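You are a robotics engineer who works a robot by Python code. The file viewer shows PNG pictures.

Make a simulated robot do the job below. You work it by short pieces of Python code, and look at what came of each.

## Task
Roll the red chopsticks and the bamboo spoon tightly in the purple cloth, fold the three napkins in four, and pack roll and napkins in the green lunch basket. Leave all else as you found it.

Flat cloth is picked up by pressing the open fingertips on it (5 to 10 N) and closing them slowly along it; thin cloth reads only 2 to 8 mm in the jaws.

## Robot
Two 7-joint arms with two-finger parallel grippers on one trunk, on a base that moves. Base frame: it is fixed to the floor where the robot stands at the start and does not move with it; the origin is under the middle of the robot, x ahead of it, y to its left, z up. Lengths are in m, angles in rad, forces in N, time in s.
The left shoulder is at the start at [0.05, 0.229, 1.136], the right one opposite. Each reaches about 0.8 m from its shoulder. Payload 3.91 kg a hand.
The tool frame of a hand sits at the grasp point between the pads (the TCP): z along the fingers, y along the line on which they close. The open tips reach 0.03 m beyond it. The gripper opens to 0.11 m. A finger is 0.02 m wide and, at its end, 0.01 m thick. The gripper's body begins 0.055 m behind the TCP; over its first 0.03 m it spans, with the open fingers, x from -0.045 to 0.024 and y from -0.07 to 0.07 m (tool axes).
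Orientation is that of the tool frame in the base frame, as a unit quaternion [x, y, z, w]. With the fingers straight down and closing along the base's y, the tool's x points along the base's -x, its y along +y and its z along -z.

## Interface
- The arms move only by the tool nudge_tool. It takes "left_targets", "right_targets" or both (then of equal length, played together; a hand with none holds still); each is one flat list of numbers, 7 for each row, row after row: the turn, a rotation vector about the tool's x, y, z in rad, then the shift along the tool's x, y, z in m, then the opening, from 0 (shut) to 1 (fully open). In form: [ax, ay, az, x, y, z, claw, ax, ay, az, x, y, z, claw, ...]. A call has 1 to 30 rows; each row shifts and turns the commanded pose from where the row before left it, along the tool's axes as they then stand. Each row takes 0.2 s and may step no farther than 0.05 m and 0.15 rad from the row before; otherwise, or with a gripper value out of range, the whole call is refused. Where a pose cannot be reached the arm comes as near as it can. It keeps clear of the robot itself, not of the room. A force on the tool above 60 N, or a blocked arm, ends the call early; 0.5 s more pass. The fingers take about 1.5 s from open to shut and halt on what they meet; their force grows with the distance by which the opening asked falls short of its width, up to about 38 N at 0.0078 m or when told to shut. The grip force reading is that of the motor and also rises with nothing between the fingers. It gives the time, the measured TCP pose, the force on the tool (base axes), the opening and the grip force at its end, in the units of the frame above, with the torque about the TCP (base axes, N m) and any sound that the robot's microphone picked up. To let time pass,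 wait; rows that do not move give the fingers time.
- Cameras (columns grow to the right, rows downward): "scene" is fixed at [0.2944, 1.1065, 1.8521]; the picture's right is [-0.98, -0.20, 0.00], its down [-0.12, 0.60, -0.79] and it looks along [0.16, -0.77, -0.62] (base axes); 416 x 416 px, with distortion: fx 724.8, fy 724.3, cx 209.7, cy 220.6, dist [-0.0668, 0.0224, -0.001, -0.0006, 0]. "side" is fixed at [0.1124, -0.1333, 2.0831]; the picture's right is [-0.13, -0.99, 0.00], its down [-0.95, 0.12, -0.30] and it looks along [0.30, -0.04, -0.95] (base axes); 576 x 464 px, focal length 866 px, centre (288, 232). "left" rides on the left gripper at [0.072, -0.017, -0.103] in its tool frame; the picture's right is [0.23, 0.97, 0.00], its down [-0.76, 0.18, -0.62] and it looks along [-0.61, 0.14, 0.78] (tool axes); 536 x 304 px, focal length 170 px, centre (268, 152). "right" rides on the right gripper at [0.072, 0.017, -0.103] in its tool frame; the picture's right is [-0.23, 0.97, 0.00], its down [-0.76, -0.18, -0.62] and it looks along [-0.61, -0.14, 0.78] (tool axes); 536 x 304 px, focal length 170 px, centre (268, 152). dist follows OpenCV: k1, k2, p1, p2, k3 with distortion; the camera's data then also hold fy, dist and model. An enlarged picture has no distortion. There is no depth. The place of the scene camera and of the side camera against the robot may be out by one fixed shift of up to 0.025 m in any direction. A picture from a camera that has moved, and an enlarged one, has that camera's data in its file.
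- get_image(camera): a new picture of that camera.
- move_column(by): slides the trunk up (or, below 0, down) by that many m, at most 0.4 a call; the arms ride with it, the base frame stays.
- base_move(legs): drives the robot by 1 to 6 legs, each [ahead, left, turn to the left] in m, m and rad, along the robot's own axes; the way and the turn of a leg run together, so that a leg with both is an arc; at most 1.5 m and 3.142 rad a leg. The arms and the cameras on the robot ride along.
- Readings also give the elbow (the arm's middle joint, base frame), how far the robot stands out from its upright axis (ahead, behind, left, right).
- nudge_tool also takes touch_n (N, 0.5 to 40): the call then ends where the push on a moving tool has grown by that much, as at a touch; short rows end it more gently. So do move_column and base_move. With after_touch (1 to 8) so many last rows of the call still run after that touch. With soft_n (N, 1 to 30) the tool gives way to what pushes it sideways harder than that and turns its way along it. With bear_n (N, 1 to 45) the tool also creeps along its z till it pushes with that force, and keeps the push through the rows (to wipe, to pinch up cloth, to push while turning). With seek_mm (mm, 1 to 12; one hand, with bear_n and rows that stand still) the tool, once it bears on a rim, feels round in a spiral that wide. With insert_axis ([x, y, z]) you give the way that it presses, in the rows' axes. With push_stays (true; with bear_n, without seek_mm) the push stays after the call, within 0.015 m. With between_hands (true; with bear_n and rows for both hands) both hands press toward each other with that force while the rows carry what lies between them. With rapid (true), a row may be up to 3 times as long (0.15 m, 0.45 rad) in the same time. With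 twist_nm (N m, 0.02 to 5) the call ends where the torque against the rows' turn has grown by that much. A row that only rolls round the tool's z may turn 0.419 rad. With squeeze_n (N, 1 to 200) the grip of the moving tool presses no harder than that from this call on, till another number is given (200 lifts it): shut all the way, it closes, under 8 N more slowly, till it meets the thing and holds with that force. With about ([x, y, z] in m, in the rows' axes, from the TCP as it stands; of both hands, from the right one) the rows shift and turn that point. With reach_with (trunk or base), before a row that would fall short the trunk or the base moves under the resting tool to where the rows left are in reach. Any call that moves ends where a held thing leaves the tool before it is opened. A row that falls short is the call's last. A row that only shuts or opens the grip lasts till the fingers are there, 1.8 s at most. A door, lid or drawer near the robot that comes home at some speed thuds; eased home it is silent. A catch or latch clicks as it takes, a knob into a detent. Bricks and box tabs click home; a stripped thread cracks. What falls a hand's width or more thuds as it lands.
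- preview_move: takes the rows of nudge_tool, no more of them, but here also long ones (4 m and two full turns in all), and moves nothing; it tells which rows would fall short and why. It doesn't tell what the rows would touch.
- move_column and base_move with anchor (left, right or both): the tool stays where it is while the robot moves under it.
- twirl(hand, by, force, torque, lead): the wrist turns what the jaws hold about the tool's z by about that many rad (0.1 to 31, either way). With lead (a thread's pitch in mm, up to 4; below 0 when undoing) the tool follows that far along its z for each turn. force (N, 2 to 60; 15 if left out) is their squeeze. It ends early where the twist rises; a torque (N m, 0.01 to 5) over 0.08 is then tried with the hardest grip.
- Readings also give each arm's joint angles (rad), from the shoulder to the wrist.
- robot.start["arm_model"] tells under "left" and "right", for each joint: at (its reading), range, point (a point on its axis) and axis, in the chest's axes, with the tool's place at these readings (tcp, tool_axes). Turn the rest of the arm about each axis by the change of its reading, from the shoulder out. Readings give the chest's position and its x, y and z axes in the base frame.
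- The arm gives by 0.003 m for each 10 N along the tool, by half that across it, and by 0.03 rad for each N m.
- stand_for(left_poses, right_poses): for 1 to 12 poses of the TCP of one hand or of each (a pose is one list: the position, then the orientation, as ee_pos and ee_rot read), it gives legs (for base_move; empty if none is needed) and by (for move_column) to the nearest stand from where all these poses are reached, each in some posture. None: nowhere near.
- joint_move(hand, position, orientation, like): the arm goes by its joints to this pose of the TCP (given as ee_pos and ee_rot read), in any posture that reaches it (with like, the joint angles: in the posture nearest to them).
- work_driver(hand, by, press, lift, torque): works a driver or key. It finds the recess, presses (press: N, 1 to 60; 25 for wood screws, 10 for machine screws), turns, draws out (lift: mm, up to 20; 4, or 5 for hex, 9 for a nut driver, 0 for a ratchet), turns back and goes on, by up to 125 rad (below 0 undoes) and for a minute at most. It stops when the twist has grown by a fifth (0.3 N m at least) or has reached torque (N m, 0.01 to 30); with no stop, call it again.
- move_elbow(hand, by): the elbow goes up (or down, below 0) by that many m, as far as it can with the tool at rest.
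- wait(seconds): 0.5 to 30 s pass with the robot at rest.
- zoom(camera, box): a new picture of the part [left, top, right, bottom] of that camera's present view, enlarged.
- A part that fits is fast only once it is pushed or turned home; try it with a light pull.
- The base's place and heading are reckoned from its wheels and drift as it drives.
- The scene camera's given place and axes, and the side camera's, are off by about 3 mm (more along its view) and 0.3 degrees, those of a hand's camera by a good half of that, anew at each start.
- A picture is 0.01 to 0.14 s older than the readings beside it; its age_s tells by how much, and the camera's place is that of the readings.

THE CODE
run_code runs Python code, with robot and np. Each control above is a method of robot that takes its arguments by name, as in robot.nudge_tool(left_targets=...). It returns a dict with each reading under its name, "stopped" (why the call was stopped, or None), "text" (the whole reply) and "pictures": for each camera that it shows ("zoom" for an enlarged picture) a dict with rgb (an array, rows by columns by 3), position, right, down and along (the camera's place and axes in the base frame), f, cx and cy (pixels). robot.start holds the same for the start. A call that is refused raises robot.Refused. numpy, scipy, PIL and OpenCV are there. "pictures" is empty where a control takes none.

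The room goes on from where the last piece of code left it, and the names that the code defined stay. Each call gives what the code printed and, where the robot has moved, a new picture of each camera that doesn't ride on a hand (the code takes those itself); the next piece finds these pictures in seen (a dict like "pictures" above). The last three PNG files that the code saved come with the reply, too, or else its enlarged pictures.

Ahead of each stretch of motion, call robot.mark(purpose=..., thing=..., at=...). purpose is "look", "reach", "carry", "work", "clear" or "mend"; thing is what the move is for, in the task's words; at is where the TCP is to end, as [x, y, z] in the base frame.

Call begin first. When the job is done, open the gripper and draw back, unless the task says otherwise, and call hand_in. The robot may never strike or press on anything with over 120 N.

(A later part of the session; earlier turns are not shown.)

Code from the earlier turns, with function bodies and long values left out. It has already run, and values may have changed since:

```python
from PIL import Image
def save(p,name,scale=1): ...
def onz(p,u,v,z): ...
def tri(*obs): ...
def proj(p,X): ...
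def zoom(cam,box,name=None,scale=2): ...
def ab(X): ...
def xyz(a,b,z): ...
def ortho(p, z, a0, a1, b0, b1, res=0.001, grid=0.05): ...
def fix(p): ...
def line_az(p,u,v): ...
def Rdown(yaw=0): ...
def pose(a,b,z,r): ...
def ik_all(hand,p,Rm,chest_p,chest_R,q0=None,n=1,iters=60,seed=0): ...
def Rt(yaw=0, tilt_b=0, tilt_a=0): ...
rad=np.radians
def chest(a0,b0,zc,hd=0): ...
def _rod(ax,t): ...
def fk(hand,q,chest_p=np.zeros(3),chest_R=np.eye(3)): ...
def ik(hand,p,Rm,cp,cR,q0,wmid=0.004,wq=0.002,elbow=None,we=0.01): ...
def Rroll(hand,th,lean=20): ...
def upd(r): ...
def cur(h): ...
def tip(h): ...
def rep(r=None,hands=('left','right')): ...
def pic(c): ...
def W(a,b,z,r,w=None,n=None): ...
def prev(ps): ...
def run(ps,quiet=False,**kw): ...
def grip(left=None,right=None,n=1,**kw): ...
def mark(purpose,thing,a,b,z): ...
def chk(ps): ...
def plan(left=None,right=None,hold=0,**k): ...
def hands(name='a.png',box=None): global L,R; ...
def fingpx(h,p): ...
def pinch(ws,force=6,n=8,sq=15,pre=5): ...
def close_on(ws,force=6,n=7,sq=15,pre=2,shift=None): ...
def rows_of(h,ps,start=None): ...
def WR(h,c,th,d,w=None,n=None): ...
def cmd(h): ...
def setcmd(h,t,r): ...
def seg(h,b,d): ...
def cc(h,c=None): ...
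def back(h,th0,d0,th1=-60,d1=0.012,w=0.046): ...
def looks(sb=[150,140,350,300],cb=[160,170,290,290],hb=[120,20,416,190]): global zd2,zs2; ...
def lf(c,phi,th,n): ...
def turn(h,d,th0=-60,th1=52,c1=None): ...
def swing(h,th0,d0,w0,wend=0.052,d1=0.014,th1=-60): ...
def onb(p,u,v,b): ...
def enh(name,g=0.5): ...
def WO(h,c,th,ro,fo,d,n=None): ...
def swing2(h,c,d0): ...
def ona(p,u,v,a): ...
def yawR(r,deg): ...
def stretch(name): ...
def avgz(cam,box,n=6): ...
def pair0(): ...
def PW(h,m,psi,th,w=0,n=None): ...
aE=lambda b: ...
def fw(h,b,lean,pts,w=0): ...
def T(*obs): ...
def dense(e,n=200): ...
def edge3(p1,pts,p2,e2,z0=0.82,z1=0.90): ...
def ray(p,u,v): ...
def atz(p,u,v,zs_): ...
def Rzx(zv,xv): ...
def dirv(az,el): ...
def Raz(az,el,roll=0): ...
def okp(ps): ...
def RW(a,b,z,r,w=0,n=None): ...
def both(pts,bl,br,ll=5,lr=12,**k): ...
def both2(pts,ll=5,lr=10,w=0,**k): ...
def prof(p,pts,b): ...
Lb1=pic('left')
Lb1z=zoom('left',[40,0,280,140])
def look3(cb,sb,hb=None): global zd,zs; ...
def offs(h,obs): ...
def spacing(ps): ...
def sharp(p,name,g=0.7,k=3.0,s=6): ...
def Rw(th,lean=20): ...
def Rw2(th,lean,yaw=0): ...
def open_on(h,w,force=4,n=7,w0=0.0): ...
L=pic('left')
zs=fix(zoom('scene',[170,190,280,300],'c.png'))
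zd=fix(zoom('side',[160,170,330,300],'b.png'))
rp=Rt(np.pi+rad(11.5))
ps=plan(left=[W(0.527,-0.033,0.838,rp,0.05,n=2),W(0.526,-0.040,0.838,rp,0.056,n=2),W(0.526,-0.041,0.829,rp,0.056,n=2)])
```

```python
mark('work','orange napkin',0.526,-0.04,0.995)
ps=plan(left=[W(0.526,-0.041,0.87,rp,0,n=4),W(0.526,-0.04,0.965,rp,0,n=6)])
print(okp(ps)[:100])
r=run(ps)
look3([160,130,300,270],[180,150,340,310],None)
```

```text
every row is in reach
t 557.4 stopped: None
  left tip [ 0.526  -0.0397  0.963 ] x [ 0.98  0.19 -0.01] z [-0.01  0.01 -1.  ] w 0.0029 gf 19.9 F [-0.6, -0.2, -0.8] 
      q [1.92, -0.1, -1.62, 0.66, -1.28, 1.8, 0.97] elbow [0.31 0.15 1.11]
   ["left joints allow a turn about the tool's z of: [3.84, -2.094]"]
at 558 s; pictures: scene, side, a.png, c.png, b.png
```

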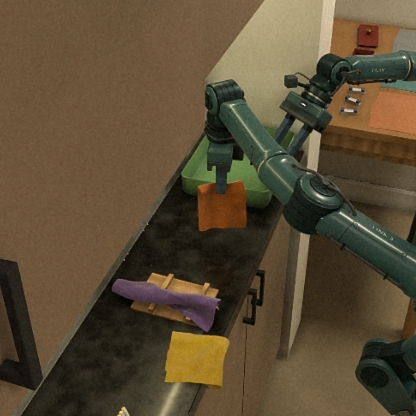

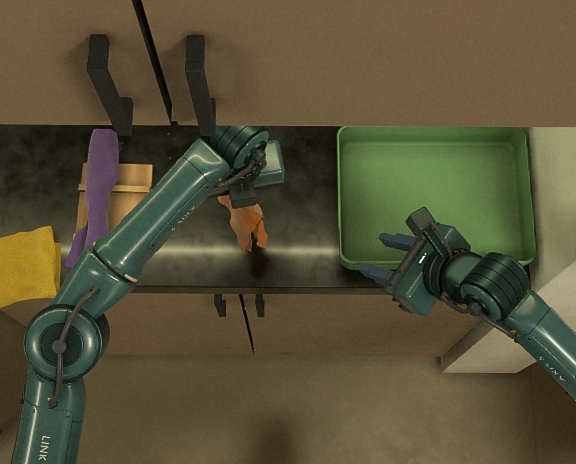

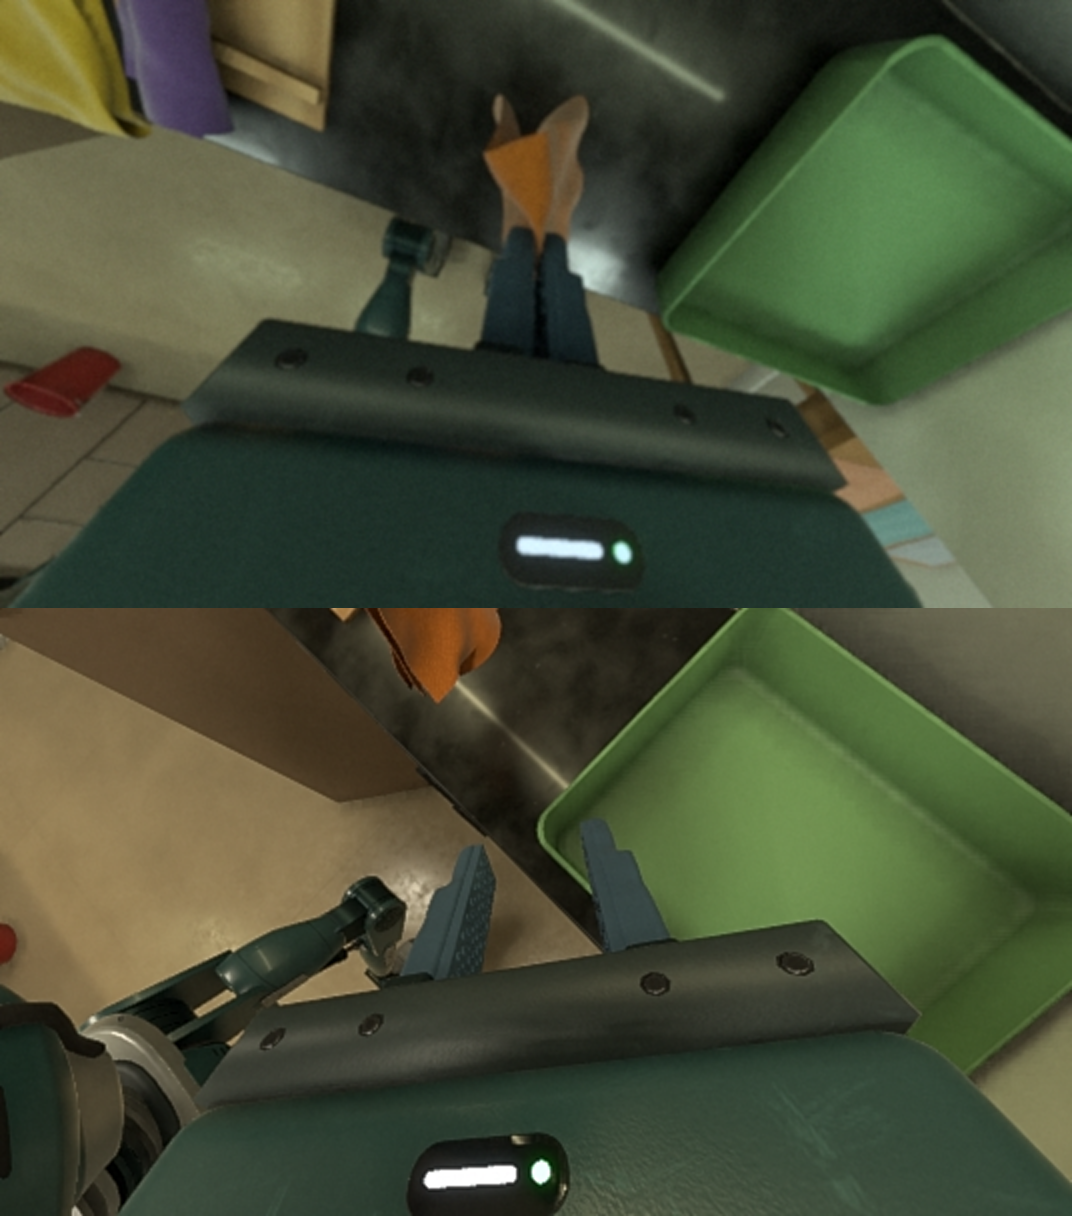

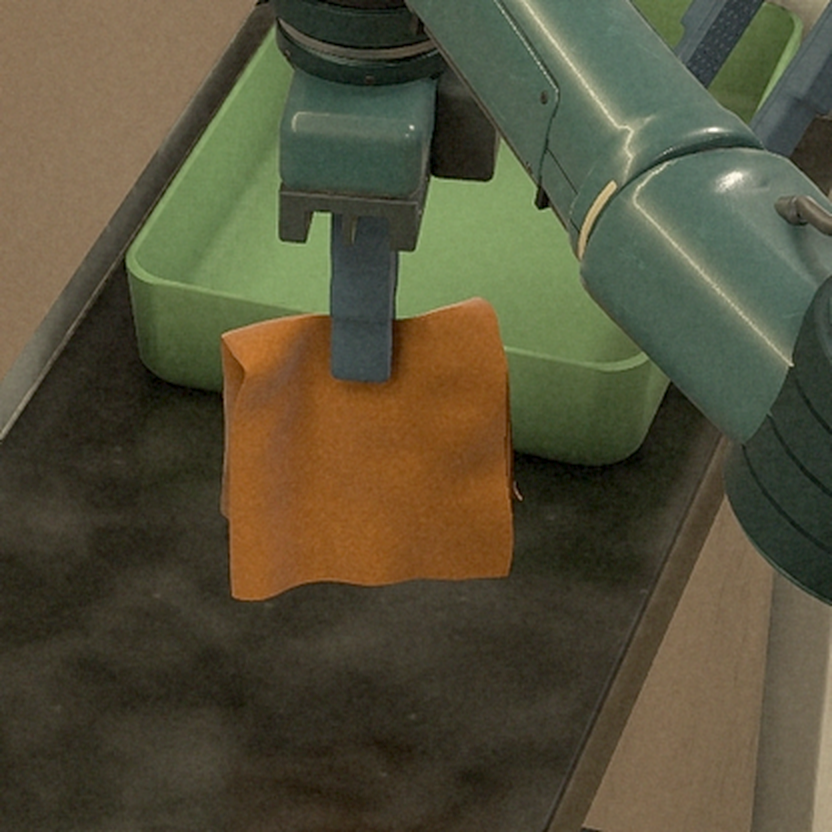

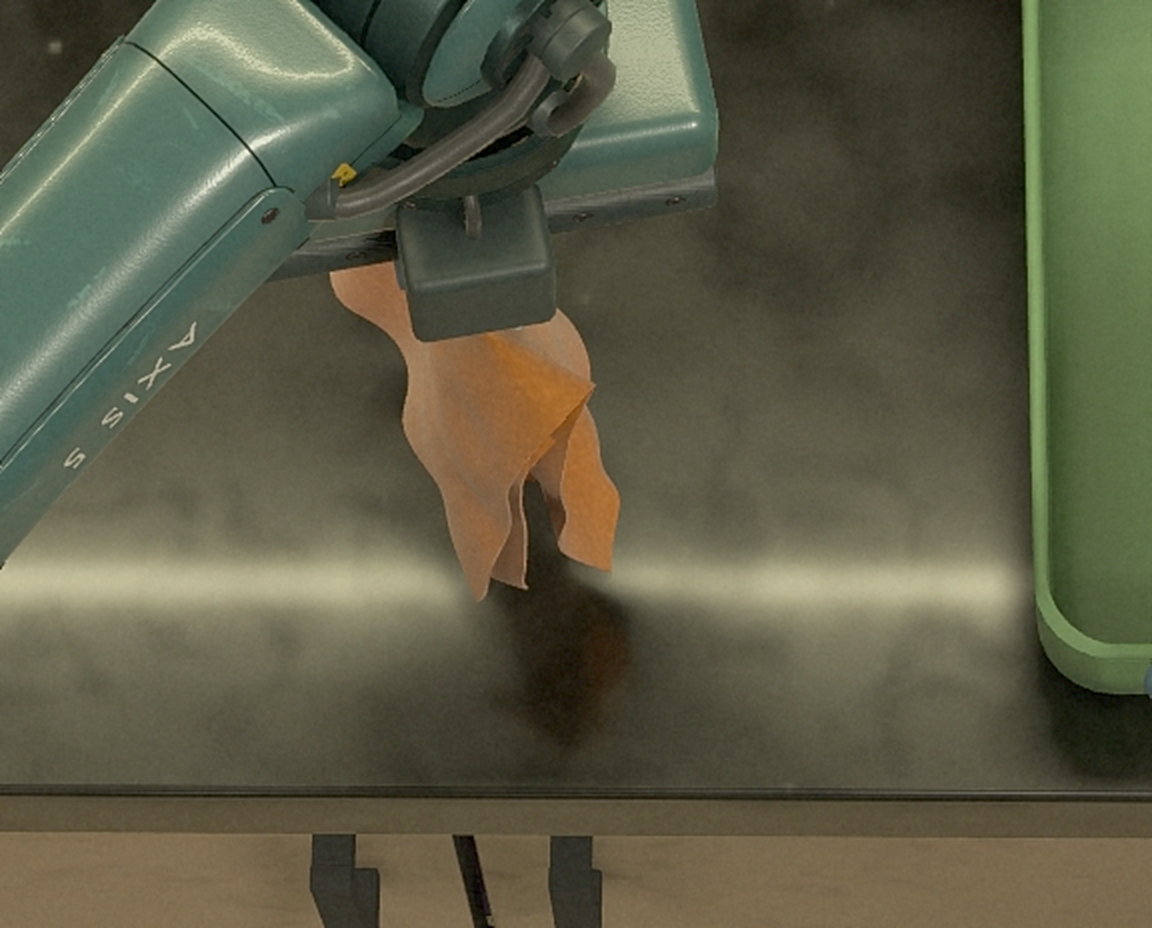

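```python
uo=np.array([np.cos(rad(18)),np.sin(rad(18))]);Po=np.array([0.435,0.416])
def Wo(s,z,th,w=0,n=None):
    q=Po+s*uo;return W(q[0],q[1],z,yawR(Rroll('left',th,0),18),w,n)
mark('carry','orange napkin',0.41,0.408,0.851)
ps=plan(left=[W(0.53,0.05,0.995,Rt(rad(168)),0),W(0.54,0.25,1.0,yawR(Rroll('left',-12,0),42),0),Wo(0.115,0.945,-35)],ease=True)
print(len(ps['left']),okp(ps)[:300])
print(yawR(Rroll('left',0,0),18).as_matrix().round(2),Rt(rad(108)).as_matrix().round(2))
```

```text
19 every row is in reach
[[ 0.19 -0.98  0.  ]
 [-0.98 -0.19  0.  ]
 [-0.    0.   -1.  ]] [[ 0.19 -0.98  0.  ]
 [-0.98 -0.19  0.  ]
 [-0.    0.   -1.  ]]
at 558 s; pictures: scene, side
```

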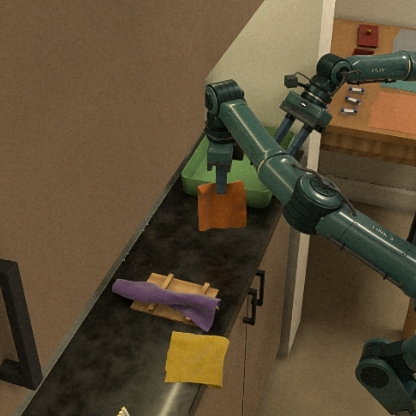

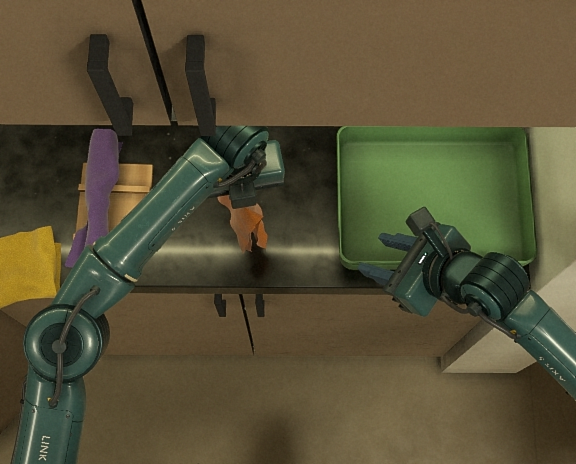

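```python
r=run(ps)
hands();zs=fix(zoom('scene',[60,256,260,416],'c.png'));enh('c.png',0.75)
Image.fromarray(ortho(L,0.826,0.3,0.75,0.15,0.8,res=0.0007)).save('b.png')
```

```text
t 562.0 stopped: None
  left tip [0.5423 0.4515 0.9443] x [ 0.31 -0.95 -0.  ] z [ 0.55  0.18 -0.82] w 0.0029 gf 19.7 F [-0.6, -1.5, -1.5] 
      q [1.94, 1.2, -1.69, 1.51, -1.81, 1.31, -0.94] elbow [0.14 0.48 1.05]
   ["left joints allow a turn about the tool's z of: [2.094, -3.84]"]
at 563 s; pictures: scene, side, a.png, c.png, b.png
```

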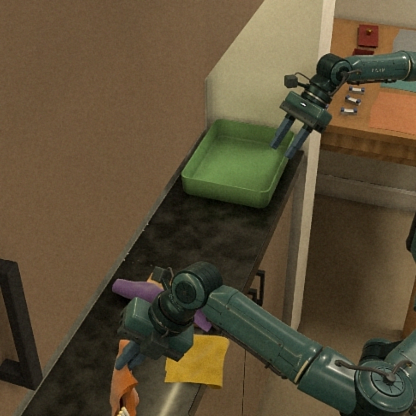

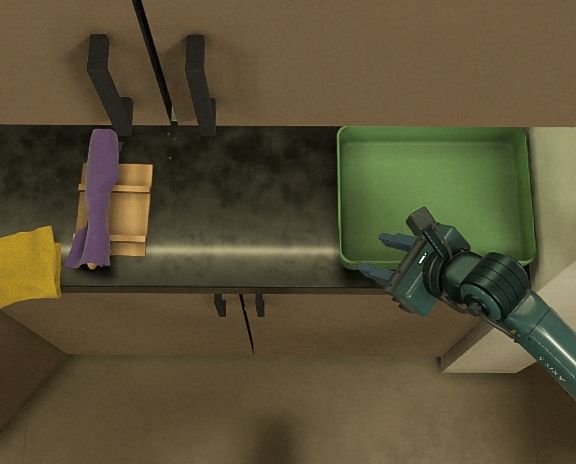

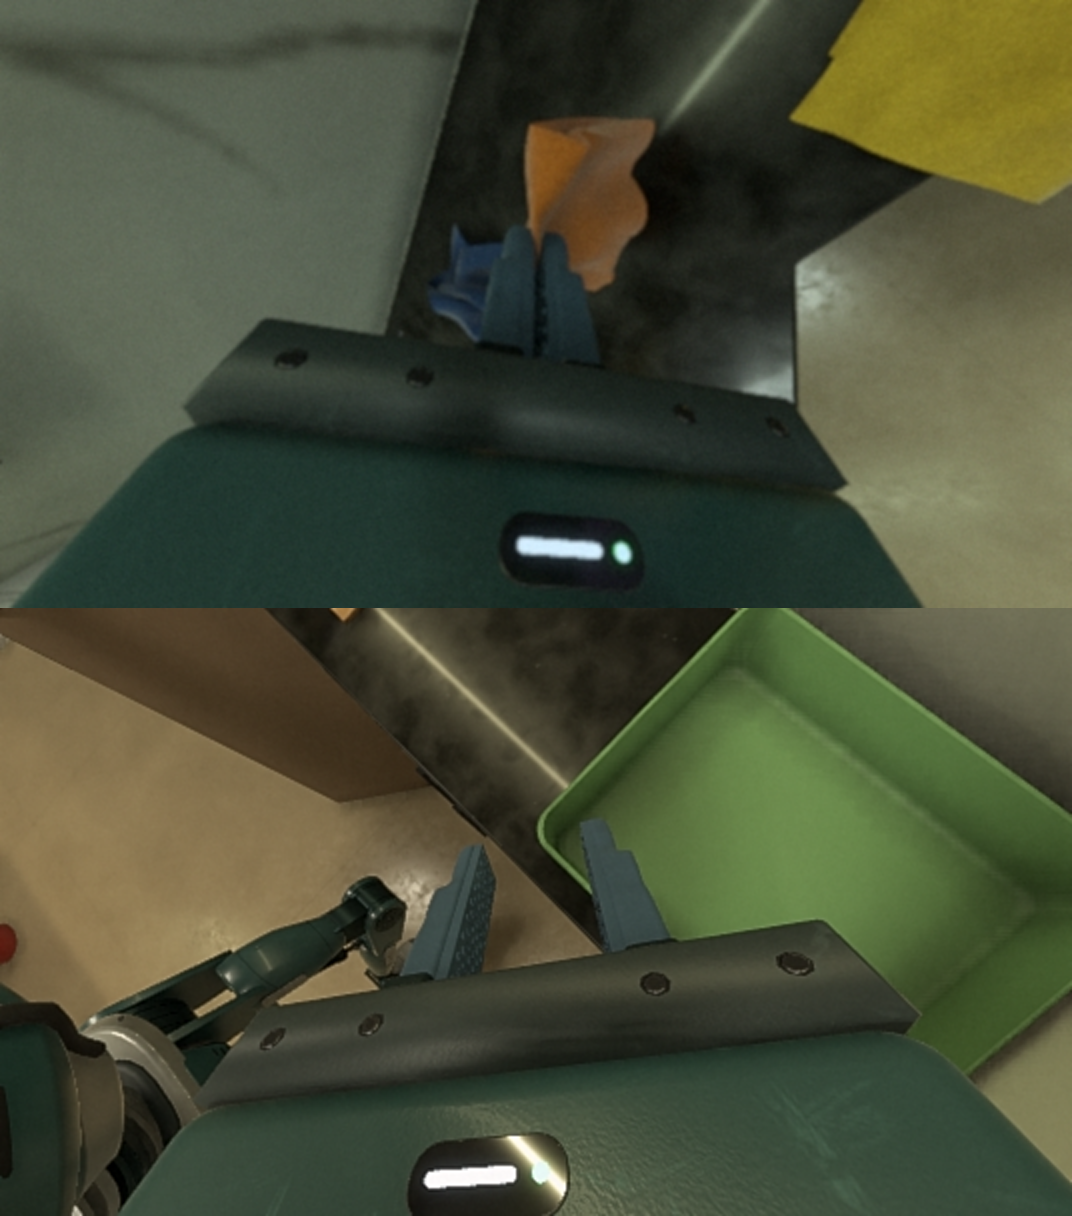

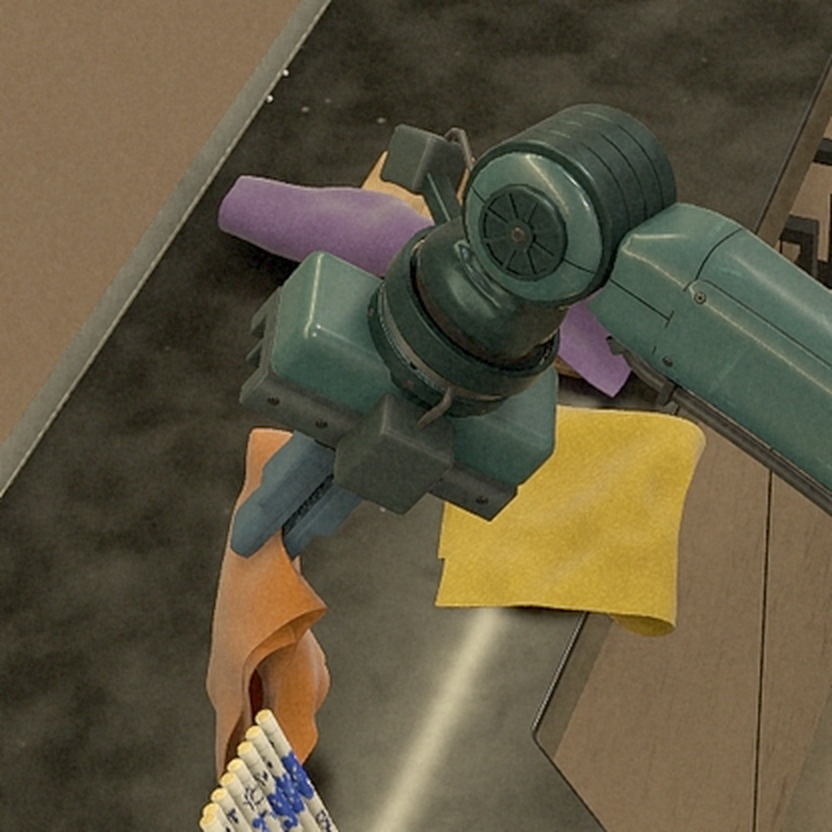

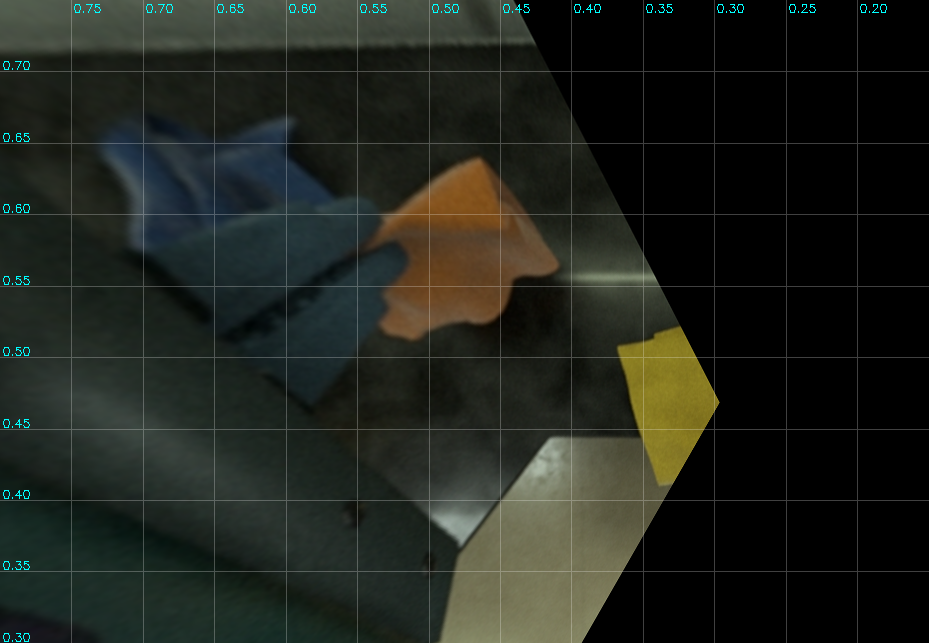

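```python
Po=np.array([0.438,0.414])
ps=plan(left=[Wo(0.105,0.915,-43,n=3),Wo(0.065,0.897,-50,n=4),Wo(0.028,0.868,-55,n=4),Wo(0.008,0.845,-58,n=3),Wo(0.0,0.837,-58,n=2)])
print(len(ps['left']),okp(ps)[:300])
r=run(ps,touch_n=None) if False else run(ps)
hands();zs=fix(zoom('scene',[100,296,240,416],'c.png'));enh('c.png',0.75)
```

```text
18 every row is in reach
t 566.4 stopped: None
  left tip [0.4385 0.4131 0.8378] x [ 0.31 -0.95  0.  ] z [ 0.81  0.26 -0.53] w 0.0029 gf 20.0 F [-0.6, -2.5, -1.8] 
      q [1.65, 1.67, -1.85, 2.27, -2.69, 0.94, -0.24] elbow [0.01 0.51 1.  ]
   ["left joints allow a turn about the tool's z of: [2.793, -3.316]"]
at 566 s; pictures: scene, side, a.png, c.png
```

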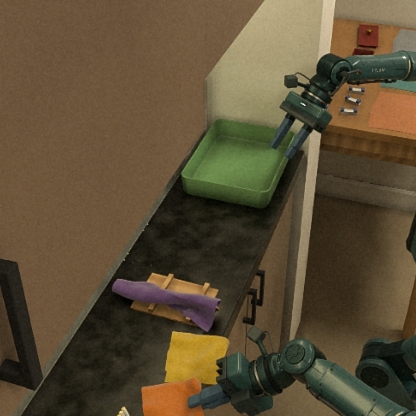

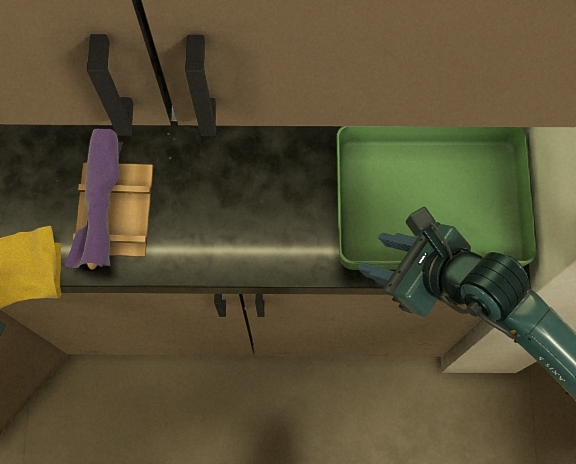

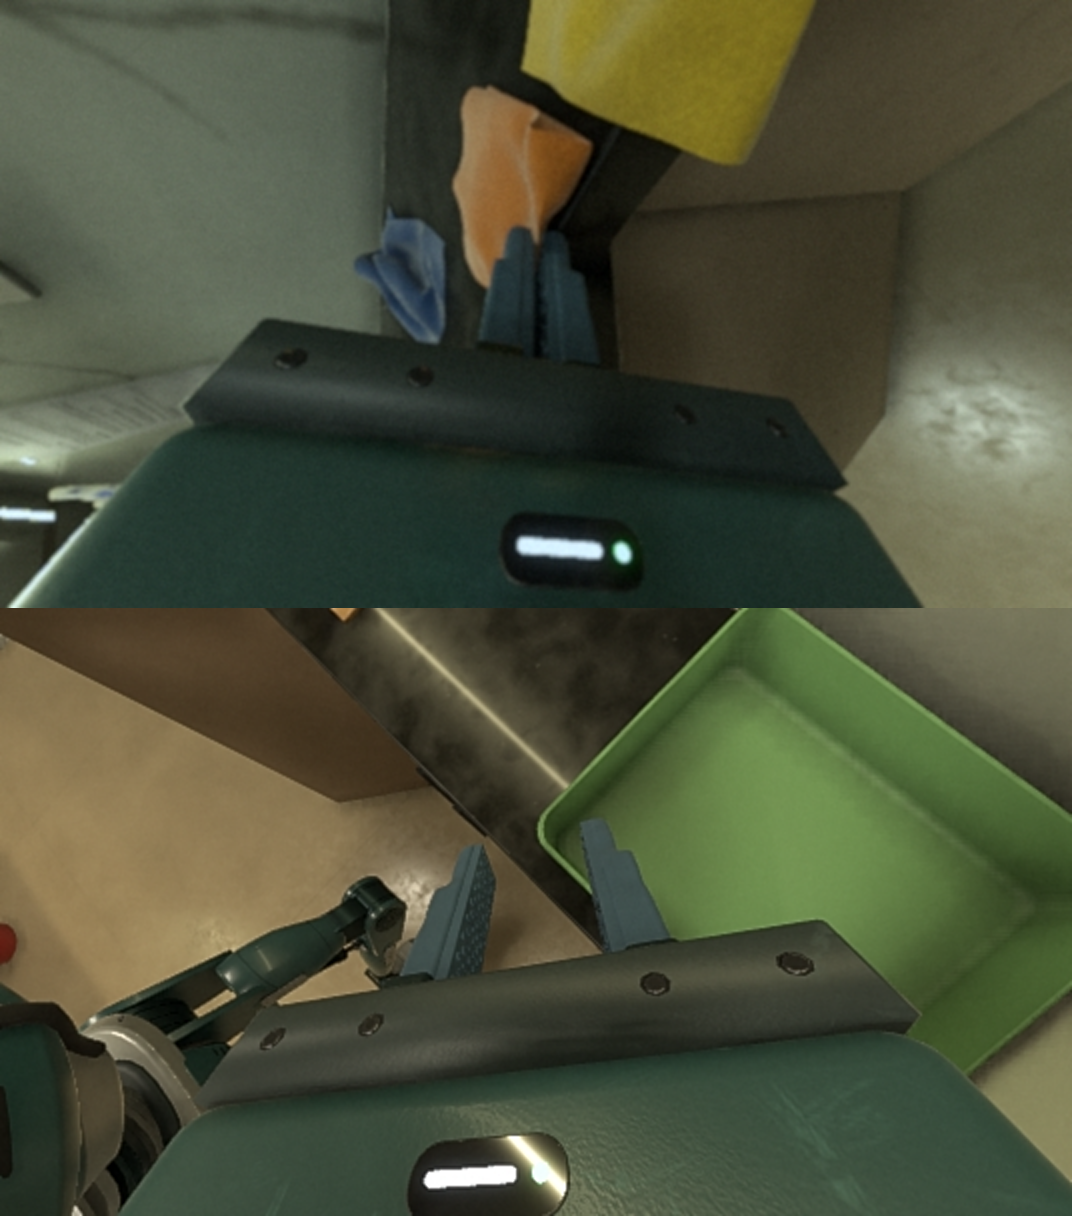

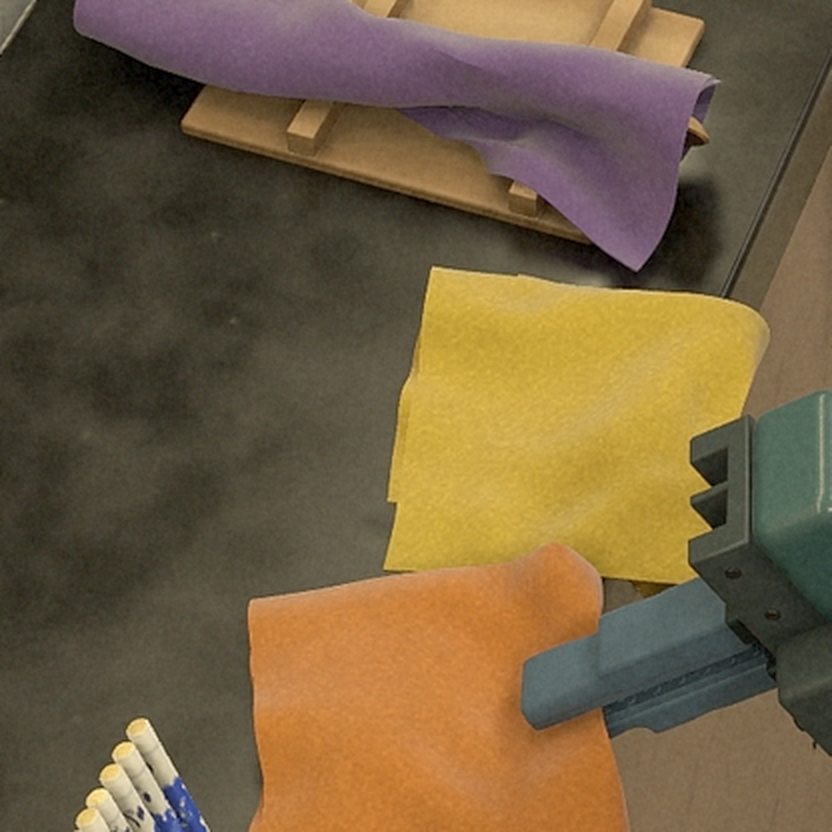

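```python
Lb2=zoom('left',[150,85,260,180],'a.png')
save(Lb1z,'b.png',2)
print(ab(Lb2['position']),ab(Lb1z['position']),Lb2['rgb'].shape,Lb1z['rgb'].shape)
save(Lb1,'c.png',2)
```

```text
[0.36167555 0.31284758 0.9233    ] [0.55446929 0.4719579  1.0921    ] (304, 536, 3) (304, 536, 3)
at 566 s; pictures: a.png, b.png, c.png
```

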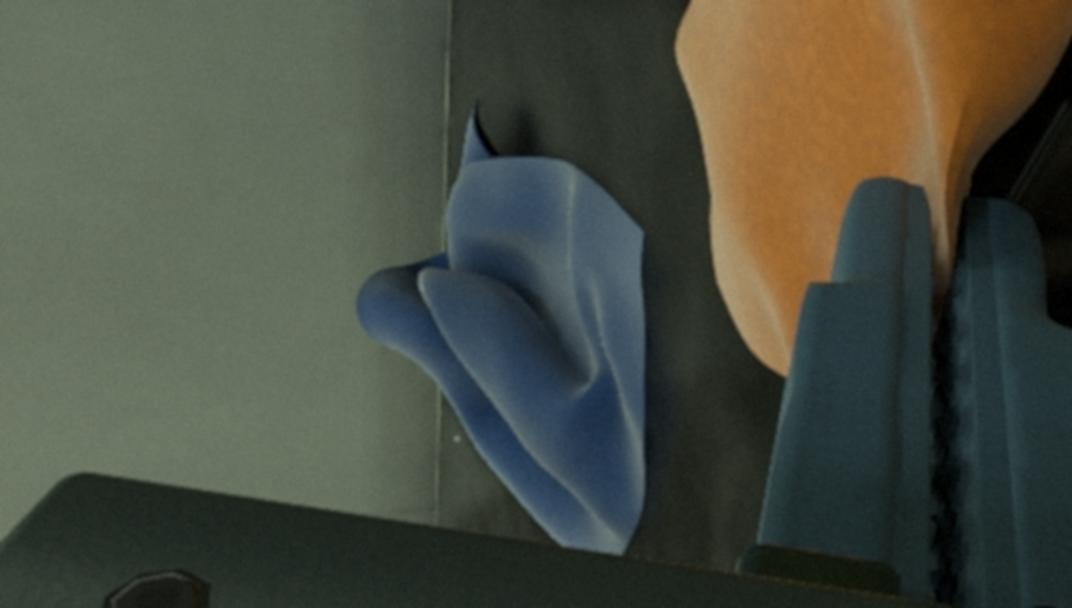

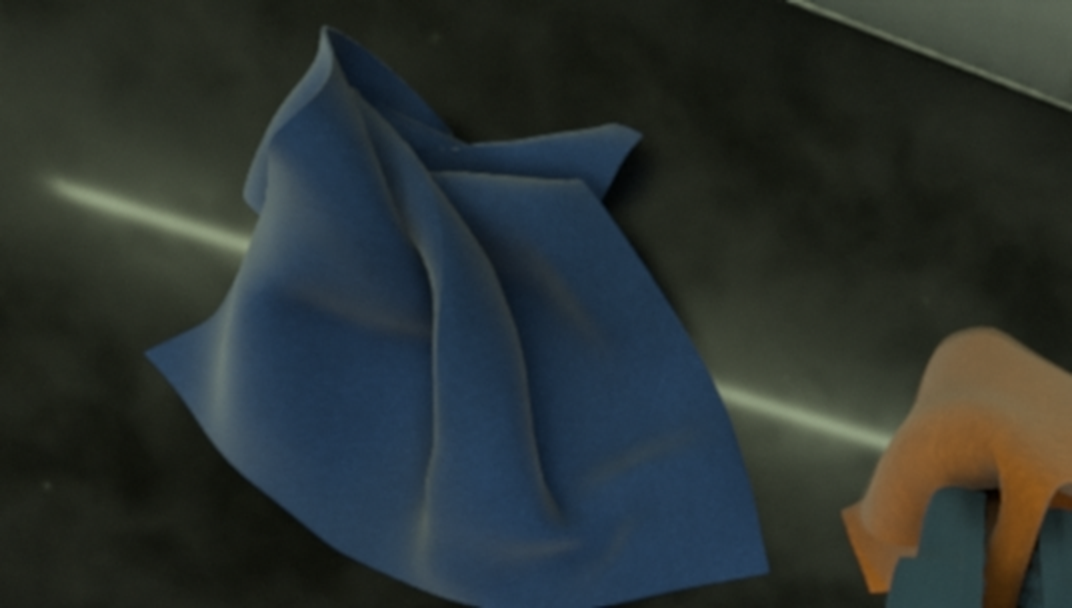

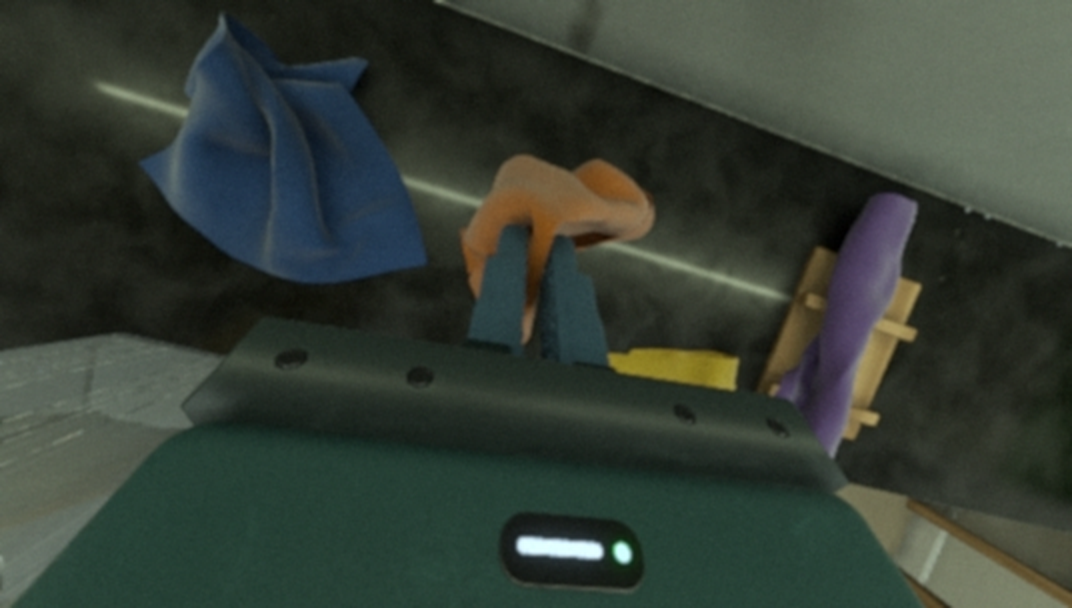

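```python
for nm,o1,o2 in [('near-right',(768,573),(643,232)),('far-right corner',(642,135),(477,100)),('far tip',(325,27),(358,300)),('fold end',(583,182),(475,162)),('notch',(603,200),(497,156))]:
    print(nm,T((Lb1z,*o1),(Lb2,*o2)),tri((Lb1z,o1[0]/2,o1[1]/2),(Lb2,o2[0]/2,o2[1]/2)))
Image.fromarray(ortho(Lb1z,0.83,0.48,0.74,0.46,0.8,res=0.0004,grid=0.02)).save('a.png')
```

```text
near-right [0.5368 0.5199 0.8297] (array([0.5983, 0.4477, 0.8297]), [0.0015, 0.0015])
far-right corner [0.6556 0.5869 0.8366] (array([0.7247, 0.4991, 0.8366]), [0.002, 0.002])
far tip [0.6329 0.6475 0.8782] (array([0.7098, 0.5621, 0.8782]), [0.0087, 0.0087])
fold end [0.6359 0.5969 0.8414] (array([0.7064, 0.5115, 0.8414]), [0.0009, 0.0009])
notch [0.6349 0.5935 0.8349] (array([0.705 , 0.5083, 0.8349]), [0.0009, 0.0009])
at 566 s; pictures: a.png
```

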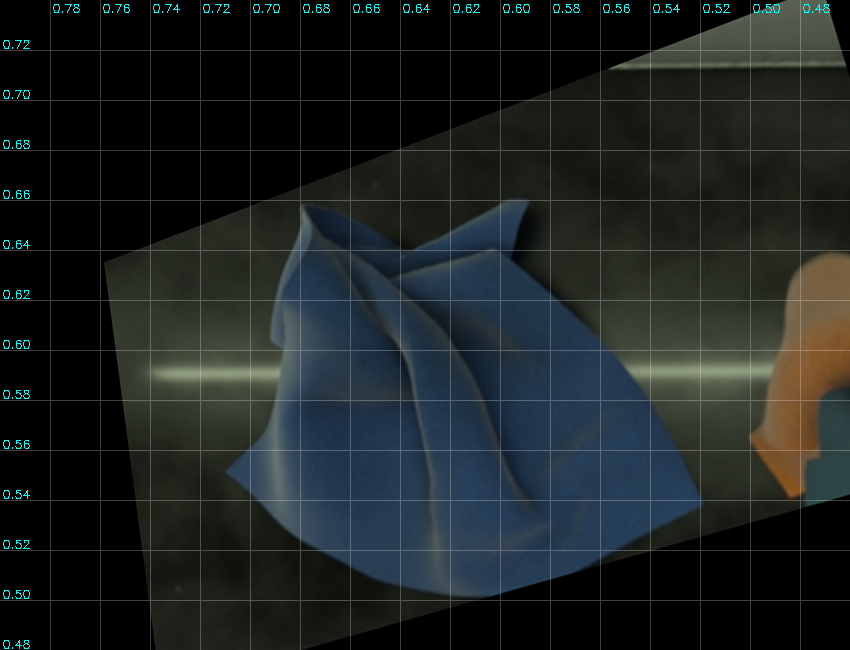

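```python
cB=np.array([0.537,0.520]);er=np.array([np.cos(rad(29)),np.sin(rad(29))]);en=np.array([-er[1],er[0]])
pB=cB+0.014*er+(0.005+0.015)*en
print(pB)
rel=[Wo(-0.004,0.837,-58,0.04,n=4),Wo(-0.035,0.839,-55,0.04,n=3),Wo(-0.035,0.885,-45,0.04,n=3)]
for el in (90,80,70):
    rB=Raz(29,el)
    ps=plan(left=rel+[W(0.48,0.47,0.92,Raz(24,62,45),0.034),W(pB[0],pB[1],0.87,rB,0.03),W(pB[0],pB[1],0.829,rB,0.03)])
    print(el,len(ps['left']),okp(ps)[:400])
print(Raz(29,90).as_matrix().round(2),Rt(rad(209)).as_matrix().round(2),Raz(18,32,90).as_matrix().round(2),yawR(Rroll('left',-58,0),18).as_matrix().round(2))
```

```text
[0.53954848 0.54427973]
90 28 left hand would fall short: row 25, 26 (row 25: the arm is stretched; short by 0.006 m and 0.052 rad; no clear posture reaches the last pose from here; it does with the base 0.1 m ahead and 0.0 to the left; it does with the tool turned by [0.489, -0.209, 0.0] rad about the base axes; with reach_with the robot looks for a place from which the rows are in reach)
80 28 every row is in reach
70 27 every row is in reach
[[ 0.93  0.37  0.  ]
 [ 0.37 -0.93  0.  ]
 [ 0.    0.   -1.  ]] [[ 0.93  0.37  0.  ]
 [ 0.37 -0.93 -0.  ]
 [-0.    0.   -1.  ]] [[ 0.19 -0.52  0.83]
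 [-0.98 -0.1   0.16]
 [ 0.   -0.85 -0.53]] [[ 0.19 -0.52  0.83]
 [-0.98 -0.1   0.16]
 [-0.   -0.85 -0.53]]
at 566 s; pictures: scene, side
```

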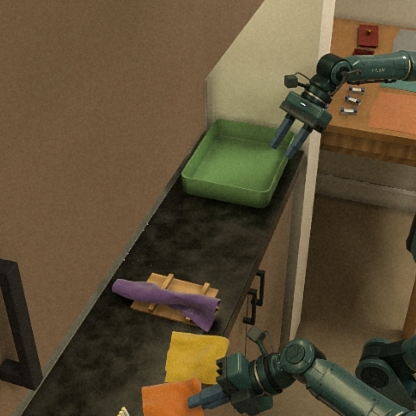

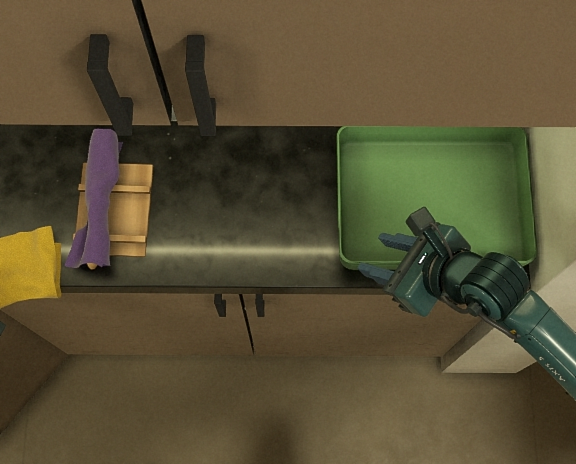

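```python
mark('clear','orange napkin',0.385,0.397,0.906)
ps=plan(left=rel);r=run(ps)
pB=cB+0.017*er+0.02*en;rB=Raz(29,79)
mark('reach','blue napkin',pB[0]-0.005,pB[1]-0.003,0.858)
ps=plan(left=[W(0.47,0.465,0.915,Raz(24,60,45),0.034),W(pB[0]-0.008,pB[1]-0.005,0.872,rB,0.03)],ease=True)
print(okp(ps)[:200]);r=run(ps)
L=pic('left');save(L,'a.png',2);Lz=zoom('left',[168,20,368,170],'b.png')
zs=fix(zoom('scene',[100,296,240,416],'c.png'));enh('c.png',0.75)
```

```text
t 569.4 stopped: None
  left tip [0.4046 0.403  0.8843] x [ 0.31 -0.95  0.  ] z [ 0.67  0.22 -0.71] w 0.04 gf 0.0 F [-0.6, -2.1, -1.9] 
      q [1.82, 1.69, -1.68, 2.29, -2.13, 1.23, -0.57] elbow [0.   0.51 1.  ]
   ["left joints allow a turn about the tool's z of: [2.443, -3.491]"]
every row is in reach
t 572.9 stopped: None
  left tip [0.5332 0.5406 0.8724] x [0.86 0.48 0.19] z [ 0.17  0.09 -0.98] w 0.031 gf 0.1 F [-0.7, -0.6, -1.0] 
      q [1.76, 0.95, -1.62, 0.75, -1.63, 1.54, 0.3] elbow [0.21 0.44 1.04]
   ["left joints allow a turn about the tool's z of: [3.316, -2.618]"]
at 573 s; pictures: scene, side, a.png, b.png, c.png
```

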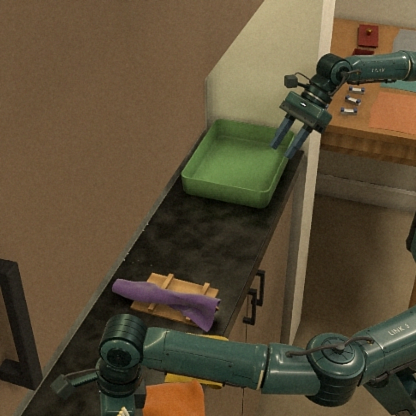

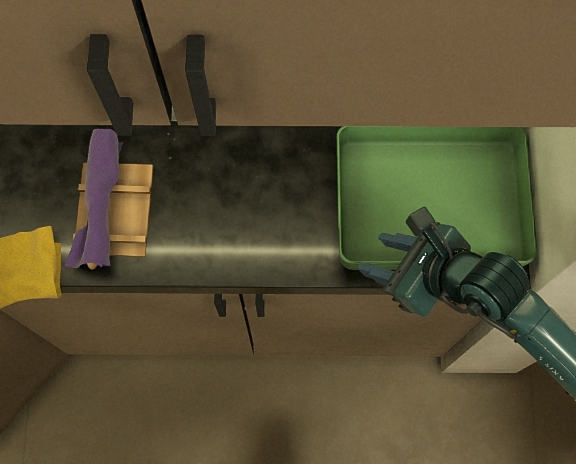

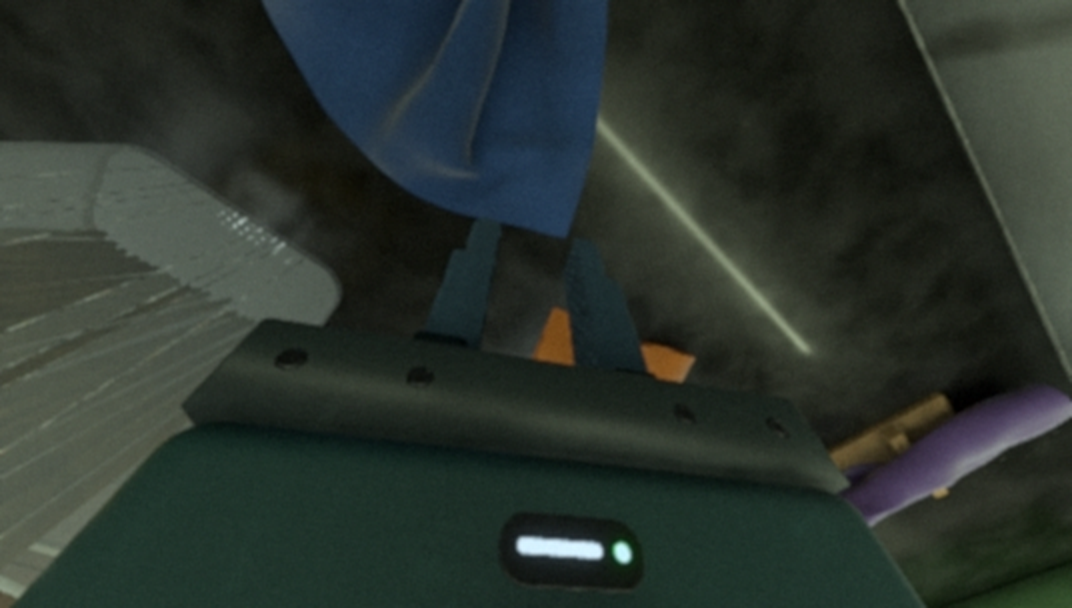

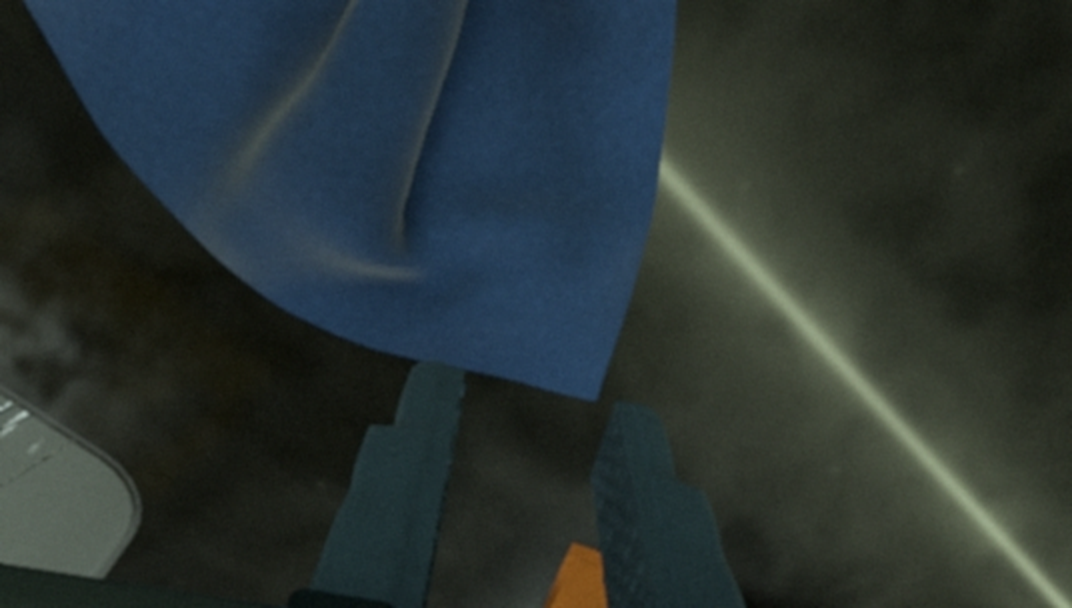

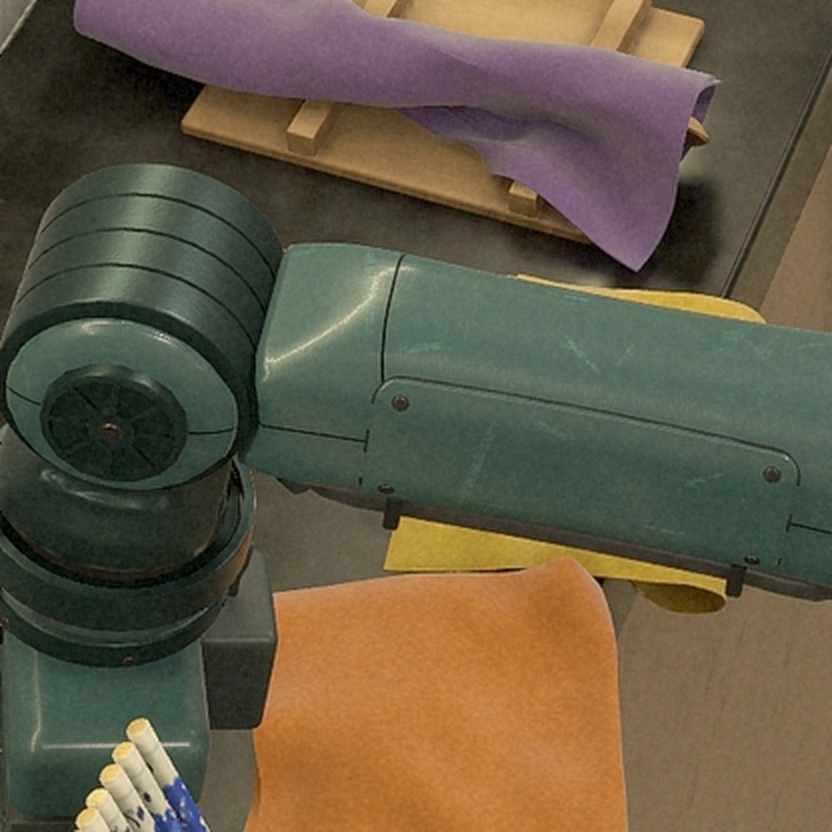

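```python
for nm,u,v in [('corner',597,401),('right edge',630,290),('right edge2',662,160),('near edge',470,371),('near edge2',300,318)]:
    print(nm,atz(Lz,u,v,0.8265))
print(T((Lz,597,401),(Lb2,643,232),(Lb1z,768,573)))
p,r_=cur('left');M=r_.as_matrix()
for s in(-1,1):
    X=p+M@[0.01,s*0.0155,0.03];print(2*proj(Lz,X[None]),ab(X))
```

```text
corner [array([0.5393, 0.5201, 0.8265])]
right edge [array([0.5668, 0.5347, 0.8265])]
right edge2 [array([0.5933, 0.5506, 0.8265])]
near edge [array([0.522 , 0.5527, 0.8265])]
near edge2 [array([0.5032, 0.5953, 0.8265])]
[0.538  0.5206 0.8289]
[[475.54064532 365.72156283]] [0.53415534 0.55891692 0.87423521]
[[618.46080297 396.45598418]] [0.5493136  0.53187586 0.87432455]
at 573 s; pictures: none, as the robot has not moved
```

```python
cB=np.array([0.5393,0.5203]);pB=cB+0.016*er+0.0215*en
mark('reach','blue napkin',pB[0]-0.005,pB[1]-0.003,0.857)
ps=plan(left=[W(pB[0]-0.002,pB[1]-0.001,0.842,rB,0.031,n=3),W(pB[0],pB[1],0.831,rB,0.031,n=2)])
print(okp(ps)[:200]);r=run(ps)
r=close_on({'left':0.031},force=7,n=7,sq=25,pre=3)
L=pic('left');save(L,'a.png',2);Lz=zoom('left',[198,50,338,160],'b.png')
```

```text
every row is in reach
t 574.6 stopped: None
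  left tip [0.5429 0.5472 0.8307] x [0.86 0.47 0.2 ] z [ 0.17  0.1  -0.98] w 0.031 gf 0.1 F [-0.4, -0.6, -0.4] 
      q [1.67, 0.92, -1.61, 0.68, -1.62, 1.45, 0.26] elbow [0.22 0.43 1.03]
   ["left joints allow a turn about the tool's z of: [3.142, -2.618]"]
t 578.6 stopped: None
  left tip [0.5449 0.5472 0.8263] x [0.86 0.47 0.19] z [ 0.17  0.1  -0.98] w 0.002 gf 23.3 F [-1.3, -0.3, 8.4] 
      q [1.66, 0.9, -1.61, 0.64, -1.61, 1.44, 0.25] elbow [0.22 0.43 1.02]
   ["left joints allow a turn about the tool's z of: [3.142, -2.618]"]
at 579 s; pictures: scene, side, a.png, b.png
```

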